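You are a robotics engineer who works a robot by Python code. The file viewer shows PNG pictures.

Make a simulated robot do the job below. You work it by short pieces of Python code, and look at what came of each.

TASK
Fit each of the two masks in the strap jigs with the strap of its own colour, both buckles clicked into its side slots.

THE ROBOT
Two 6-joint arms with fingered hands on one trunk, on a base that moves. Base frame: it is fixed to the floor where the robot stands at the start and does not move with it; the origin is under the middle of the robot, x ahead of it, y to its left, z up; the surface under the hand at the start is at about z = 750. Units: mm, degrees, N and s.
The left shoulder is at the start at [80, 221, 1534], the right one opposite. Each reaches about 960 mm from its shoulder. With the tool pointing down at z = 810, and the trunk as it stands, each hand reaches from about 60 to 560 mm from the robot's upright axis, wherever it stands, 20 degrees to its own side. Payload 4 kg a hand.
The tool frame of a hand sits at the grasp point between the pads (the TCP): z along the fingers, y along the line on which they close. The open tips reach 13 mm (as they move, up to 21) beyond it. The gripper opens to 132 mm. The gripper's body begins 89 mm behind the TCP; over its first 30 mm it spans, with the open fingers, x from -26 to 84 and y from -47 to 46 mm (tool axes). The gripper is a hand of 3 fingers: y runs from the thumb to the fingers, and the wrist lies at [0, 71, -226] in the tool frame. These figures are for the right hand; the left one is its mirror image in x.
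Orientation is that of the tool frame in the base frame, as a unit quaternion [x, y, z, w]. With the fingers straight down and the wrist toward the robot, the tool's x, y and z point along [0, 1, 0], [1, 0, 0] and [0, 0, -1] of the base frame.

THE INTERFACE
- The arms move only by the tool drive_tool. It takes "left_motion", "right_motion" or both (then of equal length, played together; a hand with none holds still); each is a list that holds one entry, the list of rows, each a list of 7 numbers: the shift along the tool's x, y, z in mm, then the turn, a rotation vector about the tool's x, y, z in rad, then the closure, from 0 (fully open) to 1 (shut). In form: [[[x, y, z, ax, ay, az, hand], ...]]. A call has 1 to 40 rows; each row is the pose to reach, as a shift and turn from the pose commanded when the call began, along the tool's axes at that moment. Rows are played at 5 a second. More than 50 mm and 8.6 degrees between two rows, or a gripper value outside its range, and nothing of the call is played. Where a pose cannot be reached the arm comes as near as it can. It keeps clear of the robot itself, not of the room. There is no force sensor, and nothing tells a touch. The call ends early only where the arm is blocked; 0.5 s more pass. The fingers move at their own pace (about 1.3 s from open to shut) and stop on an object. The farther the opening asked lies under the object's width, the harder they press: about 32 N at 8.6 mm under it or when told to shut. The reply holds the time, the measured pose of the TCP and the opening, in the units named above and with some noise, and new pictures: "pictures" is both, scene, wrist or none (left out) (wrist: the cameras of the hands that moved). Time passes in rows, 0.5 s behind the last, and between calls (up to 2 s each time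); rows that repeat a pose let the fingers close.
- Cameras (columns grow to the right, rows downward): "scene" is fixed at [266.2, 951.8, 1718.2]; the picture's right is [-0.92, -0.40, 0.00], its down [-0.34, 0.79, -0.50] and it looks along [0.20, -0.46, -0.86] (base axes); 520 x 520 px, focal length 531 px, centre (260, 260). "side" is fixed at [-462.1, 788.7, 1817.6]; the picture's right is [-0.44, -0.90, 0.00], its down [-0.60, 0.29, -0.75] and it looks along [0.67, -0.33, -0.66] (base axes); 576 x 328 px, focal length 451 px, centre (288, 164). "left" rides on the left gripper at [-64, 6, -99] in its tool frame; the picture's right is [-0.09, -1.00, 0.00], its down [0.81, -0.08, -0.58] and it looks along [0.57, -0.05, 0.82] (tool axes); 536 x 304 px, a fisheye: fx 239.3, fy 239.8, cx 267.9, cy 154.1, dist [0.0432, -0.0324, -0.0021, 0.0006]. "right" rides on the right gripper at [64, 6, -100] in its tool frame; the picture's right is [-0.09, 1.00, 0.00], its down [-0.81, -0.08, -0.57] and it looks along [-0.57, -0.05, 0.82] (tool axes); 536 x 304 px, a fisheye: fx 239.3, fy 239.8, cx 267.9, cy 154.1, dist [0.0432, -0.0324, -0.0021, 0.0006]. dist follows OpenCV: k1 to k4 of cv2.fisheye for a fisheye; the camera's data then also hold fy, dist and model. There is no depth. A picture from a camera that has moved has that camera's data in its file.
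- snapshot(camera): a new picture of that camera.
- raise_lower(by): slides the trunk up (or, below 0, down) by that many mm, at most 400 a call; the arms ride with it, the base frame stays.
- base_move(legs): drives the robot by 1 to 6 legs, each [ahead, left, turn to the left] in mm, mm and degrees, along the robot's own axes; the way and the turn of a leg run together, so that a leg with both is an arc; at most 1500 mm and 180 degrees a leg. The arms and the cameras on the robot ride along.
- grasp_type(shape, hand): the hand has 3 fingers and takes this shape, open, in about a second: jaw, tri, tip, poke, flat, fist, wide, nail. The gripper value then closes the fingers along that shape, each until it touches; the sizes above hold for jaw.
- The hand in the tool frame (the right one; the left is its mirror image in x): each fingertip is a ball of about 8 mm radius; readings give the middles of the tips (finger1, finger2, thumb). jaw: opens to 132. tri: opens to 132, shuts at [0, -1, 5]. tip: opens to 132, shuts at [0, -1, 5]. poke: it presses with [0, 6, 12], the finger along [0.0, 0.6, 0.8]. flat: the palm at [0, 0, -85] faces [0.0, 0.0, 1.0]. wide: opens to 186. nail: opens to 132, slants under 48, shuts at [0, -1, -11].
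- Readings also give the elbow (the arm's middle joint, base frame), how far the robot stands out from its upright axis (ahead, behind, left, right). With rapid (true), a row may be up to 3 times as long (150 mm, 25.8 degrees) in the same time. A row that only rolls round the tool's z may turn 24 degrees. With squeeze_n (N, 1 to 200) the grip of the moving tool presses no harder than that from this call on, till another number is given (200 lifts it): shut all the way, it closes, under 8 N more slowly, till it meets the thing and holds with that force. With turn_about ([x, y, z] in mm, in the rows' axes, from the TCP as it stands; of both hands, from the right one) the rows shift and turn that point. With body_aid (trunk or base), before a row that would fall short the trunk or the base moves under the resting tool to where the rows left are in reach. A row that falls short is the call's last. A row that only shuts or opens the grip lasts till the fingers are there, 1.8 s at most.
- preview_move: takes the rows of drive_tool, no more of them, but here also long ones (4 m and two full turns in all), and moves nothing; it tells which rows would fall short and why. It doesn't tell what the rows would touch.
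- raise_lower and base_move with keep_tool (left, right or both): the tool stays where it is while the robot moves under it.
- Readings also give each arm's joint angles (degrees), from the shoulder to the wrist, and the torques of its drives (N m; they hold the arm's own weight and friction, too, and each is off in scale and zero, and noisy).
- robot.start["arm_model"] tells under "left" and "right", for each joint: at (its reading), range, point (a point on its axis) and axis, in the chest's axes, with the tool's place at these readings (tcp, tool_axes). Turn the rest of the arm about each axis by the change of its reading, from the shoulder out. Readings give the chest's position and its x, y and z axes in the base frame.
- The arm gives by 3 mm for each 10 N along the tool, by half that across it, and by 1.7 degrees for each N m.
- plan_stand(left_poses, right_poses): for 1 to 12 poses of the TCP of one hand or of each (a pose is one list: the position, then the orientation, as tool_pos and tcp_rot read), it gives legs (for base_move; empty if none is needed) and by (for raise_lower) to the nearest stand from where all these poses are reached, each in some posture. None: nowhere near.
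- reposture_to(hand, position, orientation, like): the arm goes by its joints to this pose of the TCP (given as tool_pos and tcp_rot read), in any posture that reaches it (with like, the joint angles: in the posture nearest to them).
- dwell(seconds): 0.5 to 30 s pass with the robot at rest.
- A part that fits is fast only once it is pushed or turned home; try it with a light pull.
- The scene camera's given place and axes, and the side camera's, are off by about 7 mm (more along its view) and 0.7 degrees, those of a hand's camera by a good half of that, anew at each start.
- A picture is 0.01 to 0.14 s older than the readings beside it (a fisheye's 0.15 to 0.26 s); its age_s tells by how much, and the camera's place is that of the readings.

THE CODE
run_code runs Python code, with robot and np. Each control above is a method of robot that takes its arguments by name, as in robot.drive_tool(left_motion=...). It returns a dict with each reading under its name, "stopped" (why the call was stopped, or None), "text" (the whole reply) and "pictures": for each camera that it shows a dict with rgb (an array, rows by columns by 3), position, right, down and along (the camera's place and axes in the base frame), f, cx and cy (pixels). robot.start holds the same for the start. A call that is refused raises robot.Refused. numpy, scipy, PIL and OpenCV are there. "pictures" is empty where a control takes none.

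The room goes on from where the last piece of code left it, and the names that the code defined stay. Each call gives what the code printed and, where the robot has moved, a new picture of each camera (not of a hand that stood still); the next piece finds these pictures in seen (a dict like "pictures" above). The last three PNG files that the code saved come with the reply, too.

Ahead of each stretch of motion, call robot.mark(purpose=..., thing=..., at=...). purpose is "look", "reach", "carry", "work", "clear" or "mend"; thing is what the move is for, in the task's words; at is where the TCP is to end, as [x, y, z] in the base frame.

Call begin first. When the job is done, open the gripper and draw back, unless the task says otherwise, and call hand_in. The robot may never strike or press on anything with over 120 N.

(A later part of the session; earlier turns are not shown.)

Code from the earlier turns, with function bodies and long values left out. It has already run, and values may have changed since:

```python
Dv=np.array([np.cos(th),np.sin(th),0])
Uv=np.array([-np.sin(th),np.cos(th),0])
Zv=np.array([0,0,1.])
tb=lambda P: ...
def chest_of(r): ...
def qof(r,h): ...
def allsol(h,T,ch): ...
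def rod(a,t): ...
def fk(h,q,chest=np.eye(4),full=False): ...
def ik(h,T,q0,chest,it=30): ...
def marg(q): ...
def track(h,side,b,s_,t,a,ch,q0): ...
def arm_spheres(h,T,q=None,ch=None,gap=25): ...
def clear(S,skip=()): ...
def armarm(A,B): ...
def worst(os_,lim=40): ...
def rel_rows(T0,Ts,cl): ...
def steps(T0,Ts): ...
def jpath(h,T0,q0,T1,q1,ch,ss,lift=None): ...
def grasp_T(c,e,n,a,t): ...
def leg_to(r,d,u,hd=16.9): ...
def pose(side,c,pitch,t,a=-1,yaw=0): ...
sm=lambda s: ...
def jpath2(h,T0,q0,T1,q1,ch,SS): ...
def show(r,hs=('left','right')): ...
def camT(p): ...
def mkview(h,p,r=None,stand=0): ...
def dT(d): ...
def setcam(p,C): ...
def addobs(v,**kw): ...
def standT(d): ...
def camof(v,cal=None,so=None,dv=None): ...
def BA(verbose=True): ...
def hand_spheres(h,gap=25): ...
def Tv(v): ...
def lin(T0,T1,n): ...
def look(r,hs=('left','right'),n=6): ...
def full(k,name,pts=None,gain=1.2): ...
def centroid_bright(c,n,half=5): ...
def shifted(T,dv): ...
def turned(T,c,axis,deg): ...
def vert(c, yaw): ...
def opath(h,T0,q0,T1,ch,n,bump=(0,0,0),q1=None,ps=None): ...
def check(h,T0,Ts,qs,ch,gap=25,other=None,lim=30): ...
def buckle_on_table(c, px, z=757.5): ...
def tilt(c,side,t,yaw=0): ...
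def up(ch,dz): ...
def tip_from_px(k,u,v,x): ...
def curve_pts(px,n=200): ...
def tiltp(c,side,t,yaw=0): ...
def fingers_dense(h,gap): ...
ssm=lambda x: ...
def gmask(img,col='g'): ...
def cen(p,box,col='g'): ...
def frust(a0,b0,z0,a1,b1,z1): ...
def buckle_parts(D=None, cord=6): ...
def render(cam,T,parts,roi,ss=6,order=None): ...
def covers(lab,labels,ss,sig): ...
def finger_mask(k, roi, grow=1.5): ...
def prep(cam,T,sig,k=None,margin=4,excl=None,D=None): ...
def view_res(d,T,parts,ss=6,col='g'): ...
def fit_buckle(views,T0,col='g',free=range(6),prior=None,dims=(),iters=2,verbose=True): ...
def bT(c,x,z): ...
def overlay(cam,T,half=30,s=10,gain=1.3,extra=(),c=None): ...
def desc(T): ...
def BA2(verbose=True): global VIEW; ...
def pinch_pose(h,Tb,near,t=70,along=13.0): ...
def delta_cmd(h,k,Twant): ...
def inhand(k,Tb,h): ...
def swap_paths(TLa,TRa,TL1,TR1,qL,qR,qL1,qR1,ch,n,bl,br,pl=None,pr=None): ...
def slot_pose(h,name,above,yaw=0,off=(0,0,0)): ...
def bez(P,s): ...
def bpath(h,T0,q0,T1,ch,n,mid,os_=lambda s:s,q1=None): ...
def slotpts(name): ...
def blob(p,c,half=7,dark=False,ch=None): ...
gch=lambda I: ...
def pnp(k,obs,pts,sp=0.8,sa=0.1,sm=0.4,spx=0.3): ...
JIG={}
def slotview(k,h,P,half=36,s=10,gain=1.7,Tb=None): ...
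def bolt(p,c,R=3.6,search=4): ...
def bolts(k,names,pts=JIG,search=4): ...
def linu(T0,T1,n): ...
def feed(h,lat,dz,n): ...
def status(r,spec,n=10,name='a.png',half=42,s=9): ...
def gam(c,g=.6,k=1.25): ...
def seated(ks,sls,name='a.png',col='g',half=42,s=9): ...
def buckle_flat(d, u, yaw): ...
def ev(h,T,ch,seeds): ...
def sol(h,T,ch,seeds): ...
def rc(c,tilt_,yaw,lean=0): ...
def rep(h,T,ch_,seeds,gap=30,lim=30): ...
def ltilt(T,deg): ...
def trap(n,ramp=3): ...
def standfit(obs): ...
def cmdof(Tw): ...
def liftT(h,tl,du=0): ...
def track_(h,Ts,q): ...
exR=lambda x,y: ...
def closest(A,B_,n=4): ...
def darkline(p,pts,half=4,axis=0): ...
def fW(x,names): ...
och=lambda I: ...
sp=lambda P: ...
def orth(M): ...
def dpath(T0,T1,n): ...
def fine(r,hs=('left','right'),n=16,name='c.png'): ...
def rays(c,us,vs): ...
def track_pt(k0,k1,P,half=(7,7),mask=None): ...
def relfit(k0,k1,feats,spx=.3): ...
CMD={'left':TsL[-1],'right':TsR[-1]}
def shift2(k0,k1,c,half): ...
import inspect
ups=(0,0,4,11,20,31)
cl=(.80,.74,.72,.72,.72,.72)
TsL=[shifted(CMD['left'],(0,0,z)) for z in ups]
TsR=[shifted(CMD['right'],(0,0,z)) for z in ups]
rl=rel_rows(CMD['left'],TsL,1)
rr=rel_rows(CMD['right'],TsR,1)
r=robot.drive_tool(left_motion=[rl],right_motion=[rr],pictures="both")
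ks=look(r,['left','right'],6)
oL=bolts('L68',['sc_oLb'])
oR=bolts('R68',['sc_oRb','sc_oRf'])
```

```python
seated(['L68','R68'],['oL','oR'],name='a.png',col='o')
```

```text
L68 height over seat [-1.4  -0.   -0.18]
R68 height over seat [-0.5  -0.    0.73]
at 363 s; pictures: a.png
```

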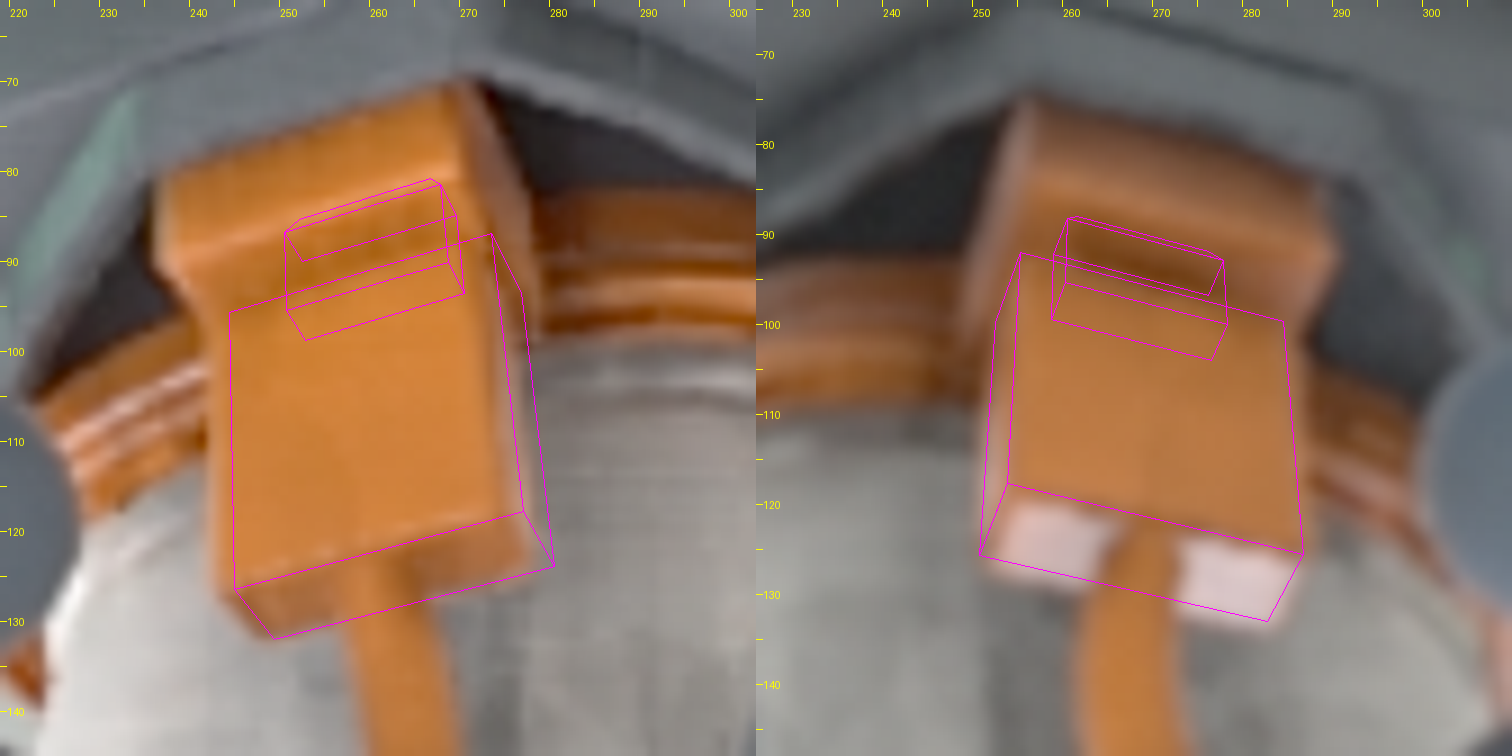

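```python
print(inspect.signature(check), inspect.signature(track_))
offL=[(0,0,12),(0,0,30),(-3,0,52),(-12,0,76),(-28,0,98),(-50,0,114),(-72,0,123),(-88,0,127),(-94,0,128)]
offR=[(0,0,12),(0,0,30),(-3,1,52),(-12,4,76),(-28,9,98),(-50,15,114),(-72,21,123),(-88,24,127),(-94,25,128)]
TsL=[shifted(CMD['left'],o) for o in offL]; TsR=[shifted(CMD['right'],o) for o in offR]
cl=[.72,.72,.72,.66,.55,.42,.3,.2,.2]
rl=rel_rows(CMD['left'],TsL,1); rr=rel_rows(CMD['right'],TsR,1)
for a,b,c in zip(rl,rr,cl): a[6]=c; b[6]=c
p=robot.preview_move(left_motion=[rl],right_motion=[rr])
print(p['text'])
for h,Ts in (('left',TsL),('right',TsR)):
    T=Ts[-1]
    wr=T@np.array([0,71,-226,1.]); print(h,'tcp',np.round(tb(T[:3,3]),0),'wrist',np.round(tb(wr[:3]),0))
    try:
        qs=track_(h,Ts,qof(r,h)); print(np.round(qs if not isinstance(qs,tuple) else qs[0],0))
    except Exception as e: print('ERR',e)
```

```text
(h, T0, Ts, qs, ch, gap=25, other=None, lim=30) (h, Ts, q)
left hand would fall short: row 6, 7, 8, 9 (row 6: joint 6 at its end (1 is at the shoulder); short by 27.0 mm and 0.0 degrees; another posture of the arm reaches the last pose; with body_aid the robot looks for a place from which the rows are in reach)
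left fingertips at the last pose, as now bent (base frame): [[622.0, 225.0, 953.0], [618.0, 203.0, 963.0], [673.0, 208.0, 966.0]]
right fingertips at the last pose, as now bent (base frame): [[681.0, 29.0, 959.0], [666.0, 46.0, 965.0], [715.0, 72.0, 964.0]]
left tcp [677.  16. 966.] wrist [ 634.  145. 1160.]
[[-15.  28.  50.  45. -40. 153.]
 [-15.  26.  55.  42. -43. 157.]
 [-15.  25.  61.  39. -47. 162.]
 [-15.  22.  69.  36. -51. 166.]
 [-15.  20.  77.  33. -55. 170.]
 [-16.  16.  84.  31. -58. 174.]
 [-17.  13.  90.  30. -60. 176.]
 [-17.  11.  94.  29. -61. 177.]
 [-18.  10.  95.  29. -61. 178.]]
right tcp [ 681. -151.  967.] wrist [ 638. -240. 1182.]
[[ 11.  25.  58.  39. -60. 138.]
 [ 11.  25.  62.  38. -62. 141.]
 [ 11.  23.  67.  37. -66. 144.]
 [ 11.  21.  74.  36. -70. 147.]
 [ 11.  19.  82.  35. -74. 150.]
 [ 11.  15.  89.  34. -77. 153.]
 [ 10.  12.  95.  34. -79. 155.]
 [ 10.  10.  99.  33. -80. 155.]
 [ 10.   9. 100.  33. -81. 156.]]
at 363 s; pictures: scene, side
```

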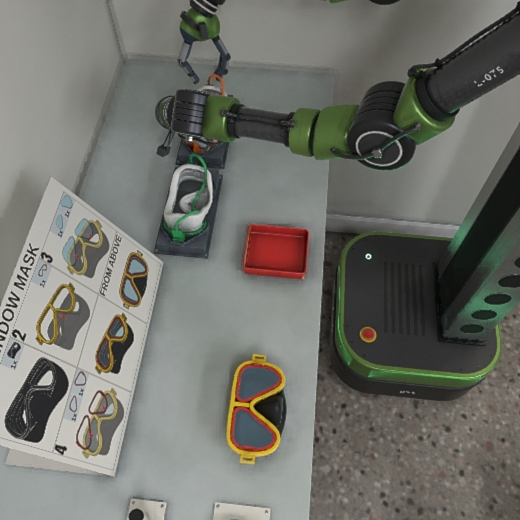

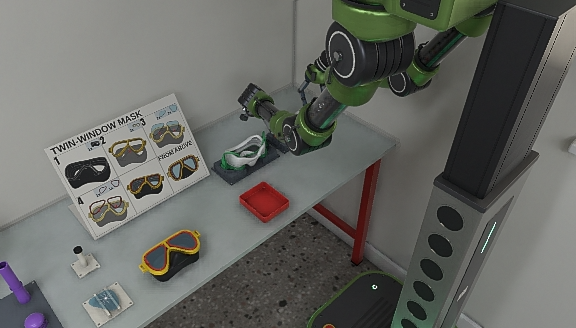

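```python
from scipy.spatial.transform import Rotation as Rot
def tilt(T,ax,deg):
    T=T.copy(); T[:3,:3]=Rot.from_rotvec(np.array(ax)*np.radians(deg)).as_matrix()@T[:3,:3]; return T
fr=[0,0,.08,.25,.48,.72,.9,.98,1]
for aU,aD,aZ in ((-20,0,0),(-20,0,10),(-20,0,-10),(-20,10,0),(-25,0,0)):
    TsL=[tilt(tilt(tilt(shifted(CMD['left'],o),Uv,aU*f),Dv,aD*f),Zv,aZ*f) for o,f in zip(offL,fr)]
    qs=track_('left',TsL,qof(r,'left')); qs=qs if not isinstance(qs,tuple) else qs[0]
    T=TsL[-1]; wr=T@np.array([0,71,-226,1.])
    print(aU,aD,aZ,np.round(np.array(qs)[[3,5,8]],0).tolist(),np.round(tb(wr[:3])))
TsR=[tilt(shifted(CMD['right'],o),Uv,-20*f) for o,f in zip(offR,fr)]
qs=track_('right',TsR,qof(r,'right')); print(np.round(np.array(qs)[[3,5,8]],0)); wr=TsR[-1]@np.array([0,71,-226,1.]); print(np.round(tb(wr[:3])))
```

```text
-20 0 0 [[-15.0, 20.0, 72.0, 36.0, -47.0, 163.0], [-18.0, 9.0, 91.0, 32.0, -45.0, 165.0], [-21.0, 0.0, 102.0, 29.0, -42.0, 166.0]] [ 570.  145. 1133.]
-20 0 10 [[-16.0, 19.0, 73.0, 34.0, -46.0, 167.0], [-20.0, 7.0, 93.0, 21.0, -41.0, 177.0], [-25.0, -1.0, 104.0, 10.0, -37.0, 187.0]] [ 549.  125. 1133.]
-20 0 -10 [[-15.0, 20.0, 71.0, 39.0, -48.0, 160.0], [-16.0, 11.0, 89.0, 41.0, -50.0, 155.0], [-17.0, 3.0, 99.0, 43.0, -49.0, 151.0]] [ 594.  162. 1133.]
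-20 10 0 [[-16.0, 20.0, 73.0, 33.0, -48.0, 165.0], [-21.0, 10.0, 92.0, 22.0, -48.0, 170.0], [-25.0, 3.0, 103.0, 15.0, -47.0, 172.0]] [ 570.  114. 1153.]
-25 0 0 [[-16.0, 19.0, 73.0, 37.0, -46.0, 163.0], [-18.0, 7.0, 92.0, 33.0, -42.0, 162.0], [-21.0, -2.0, 103.0, 31.0, -36.0, 162.0]] [ 556.  145. 1123.]
[[ 11.  18.  78.  38. -67. 144.]
 [ 12.   7.  97.  40. -66. 143.]
 [ 12.  -2. 109.  42. -63. 141.]]
[ 567. -240. 1155.]
at 363 s; pictures: none, as the robot has not moved
```

```python
TsL=[tilt(tilt(shifted(CMD['left'],o),Uv,-20*f),Zv,-10*f) for o,f in zip(offL,fr)]
TsR=[tilt(shifted(CMD['right'],o),Uv,-20*f) for o,f in zip(offR,fr)]
cl=[.72,.72,.72,.66,.52,.36,.2,.08,0]
rl=rel_rows(CMD['left'],TsL,1); rr=rel_rows(CMD['right'],TsR,1)
for a,b,c in zip(rl,rr,cl): a[6]=c; b[6]=c
p=robot.preview_move(left_motion=[rl],right_motion=[rr]); print(p['text'])
if 'fall short' not in p['text']:
    robot.mark(purpose="clear", thing="the two masks in the strap jigs", at=[float(v) for v in TsL[-1][:3,3]])
    r=robot.drive_tool(left_motion=[rl],right_motion=[rr],pictures="both")
    CMD['left']=TsL[-1]; CMD['right']=TsR[-1]
    show(r)
```

```text
every row is in reach
left fingertips at the last pose, as now bent (base frame): [[630.0, 229.0, 947.0], [619.0, 209.0, 953.0], [670.0, 203.0, 974.0]]
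right fingertips at the last pose, as now bent (base frame): [[685.0, 30.0, 952.0], [669.0, 47.0, 956.0], [715.0, 72.0, 973.0]]
t 365.2 stopped None chest [ 137.75   60.89 1443.2 ]
left tcp [679.75  17.87 966.1 ] gap 130.5 tips [[-11.5, 73.7, 5.6], [11.1, 72.5, 4.9], [0.6, -74.8, 4.2]] q [-17.5   3.4 103.3  40.4 -52.1 154.7] tq [-0.3  12.8   8.6   0.53  0.46 -0.02]
right tcp [ 681.94 -151.38  967.6 ] gap 130.3 tips [[12.4, 73.6, 5.1], [-11.4, 74.2, 5.0], [-0.1, -75.0, 3.4]] q [ 12.8  -1.9 113.1  41.2 -66.9 143.6] tq [-0.24  8.28  8.29  0.42  0.56  0.05]
at 365 s; pictures: scene, right, left, side
```

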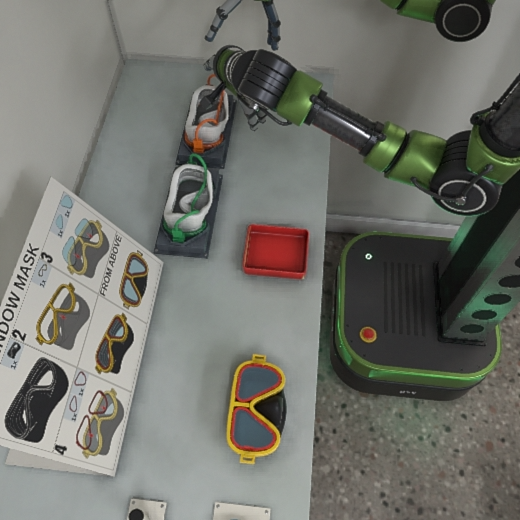

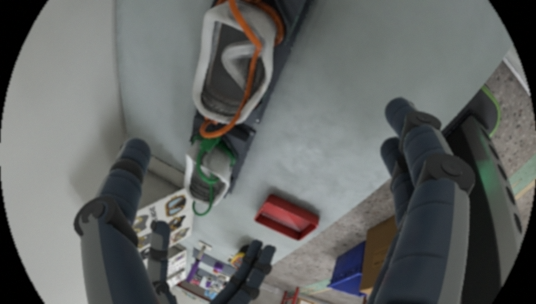

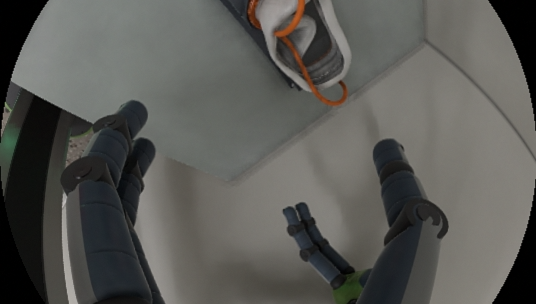

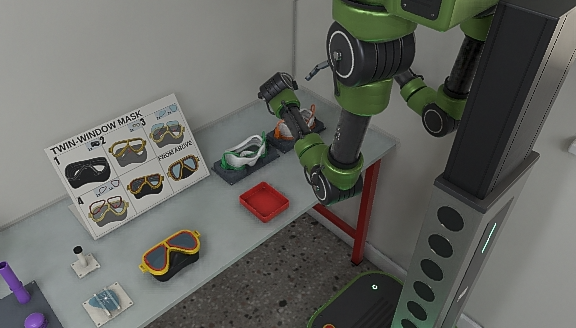

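```python
from PIL import Image
def avg(cam,n=6):
    return np.mean([robot.snapshot(camera=cam)['pictures'][cam]['rgb'].astype(float) for _ in range(n)],0).astype(np.uint8)
a=avg('scene'); s0=robot.start['pictures']['scene']['rgb']
b=avg('side'); s1=robot.start['pictures']['side']['rgb']
Image.fromarray(np.hstack([s0,a])).resize((1560,780),Image.LANCZOS).save('a.png')
c1=Image.fromarray(a[60:270,140:260]).resize((480,840),Image.LANCZOS)
c2=Image.fromarray(b[90:195,205:335]).resize((1040,840),Image.LANCZOS)
im=Image.new('RGB',(1520,840)); im.paste(c1,(0,0)); im.paste(c2,(480,0)); im.save('b.png')
Image.fromarray(np.vstack([s1,b])).resize((1008,1148),Image.LANCZOS).save('c.png')
```

```text
at 365 s; pictures: a.png, b.png, c.png
```

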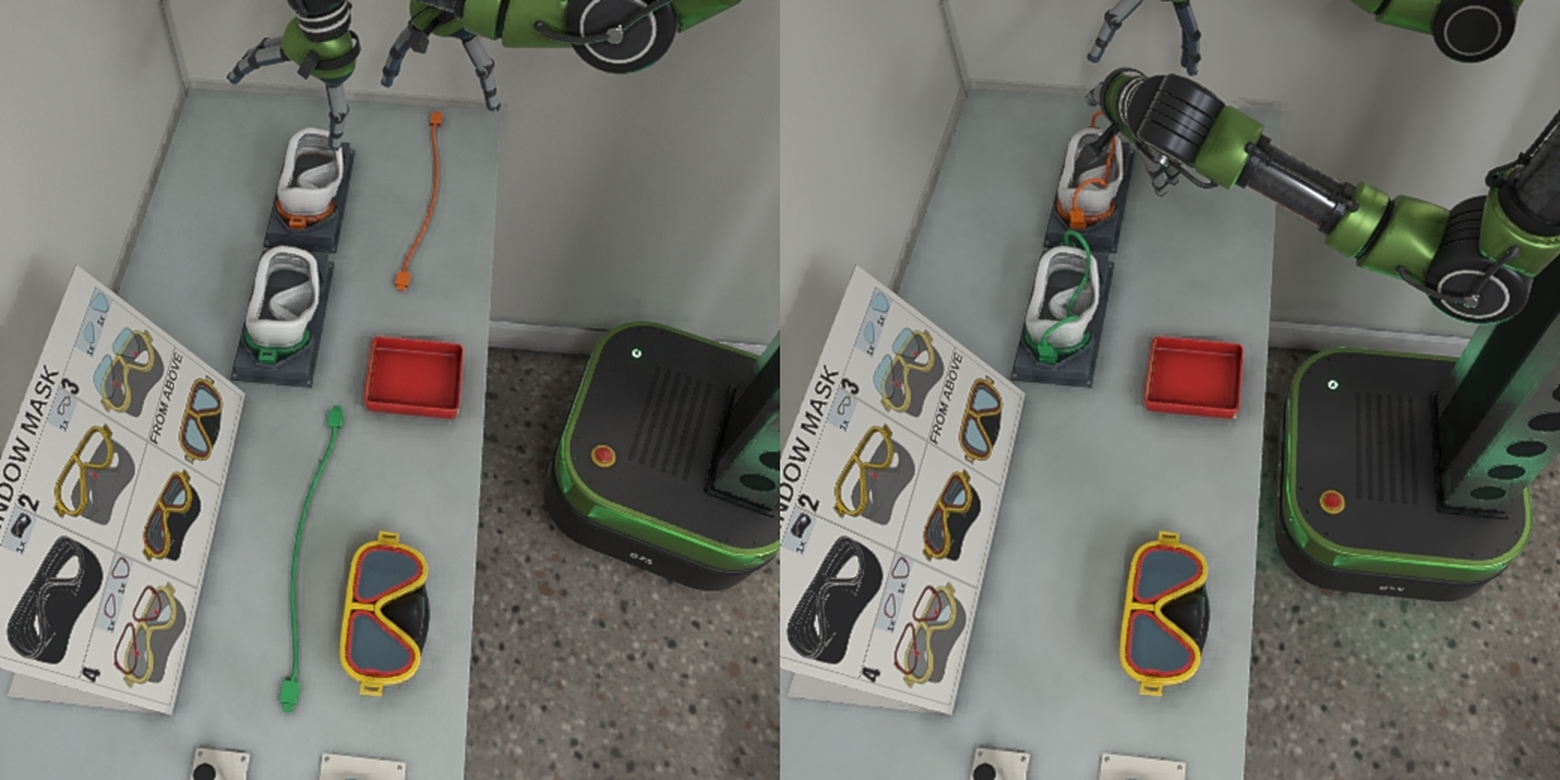

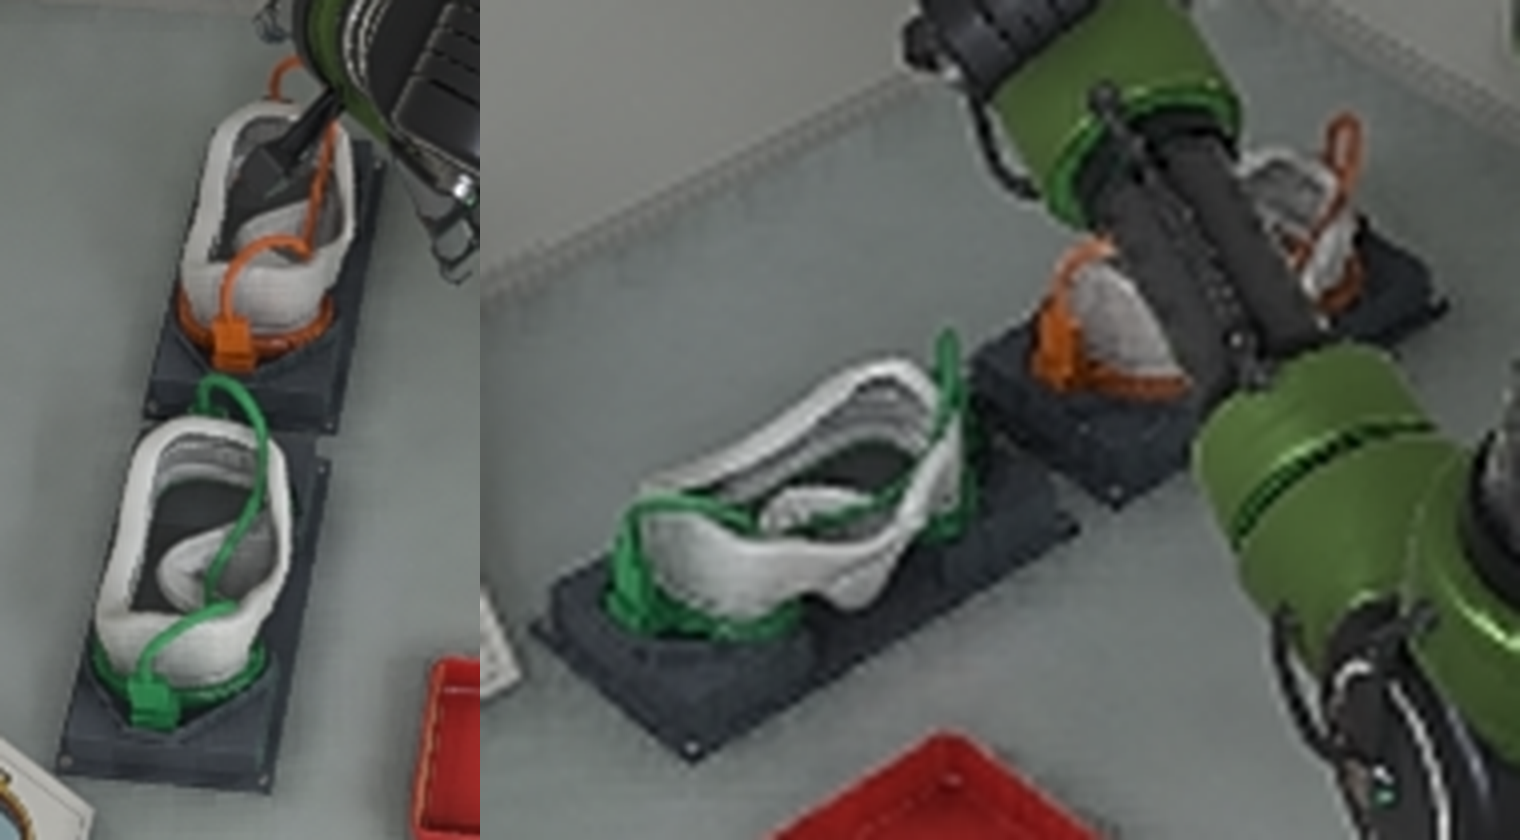

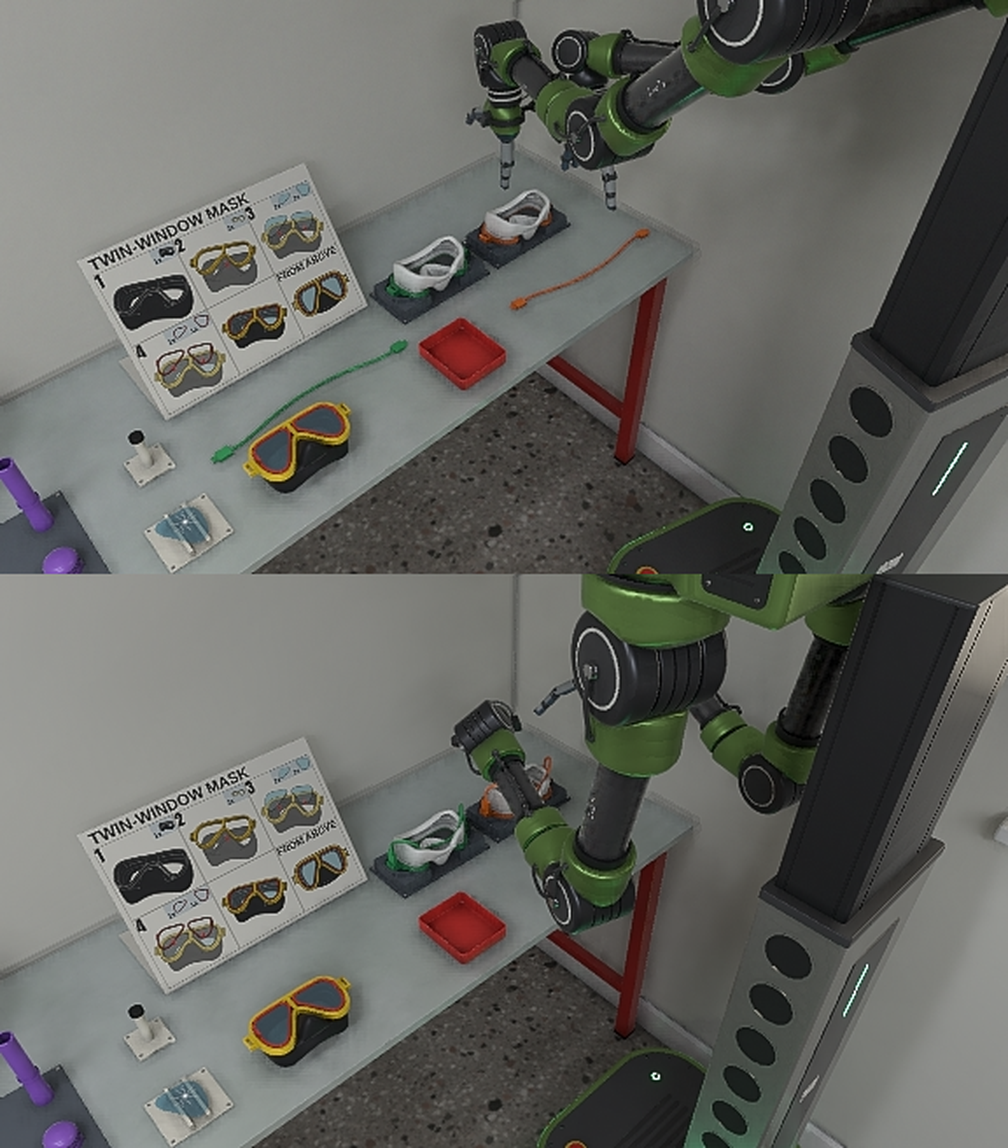

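Request:
hand_in()

```text
Handed in.
```

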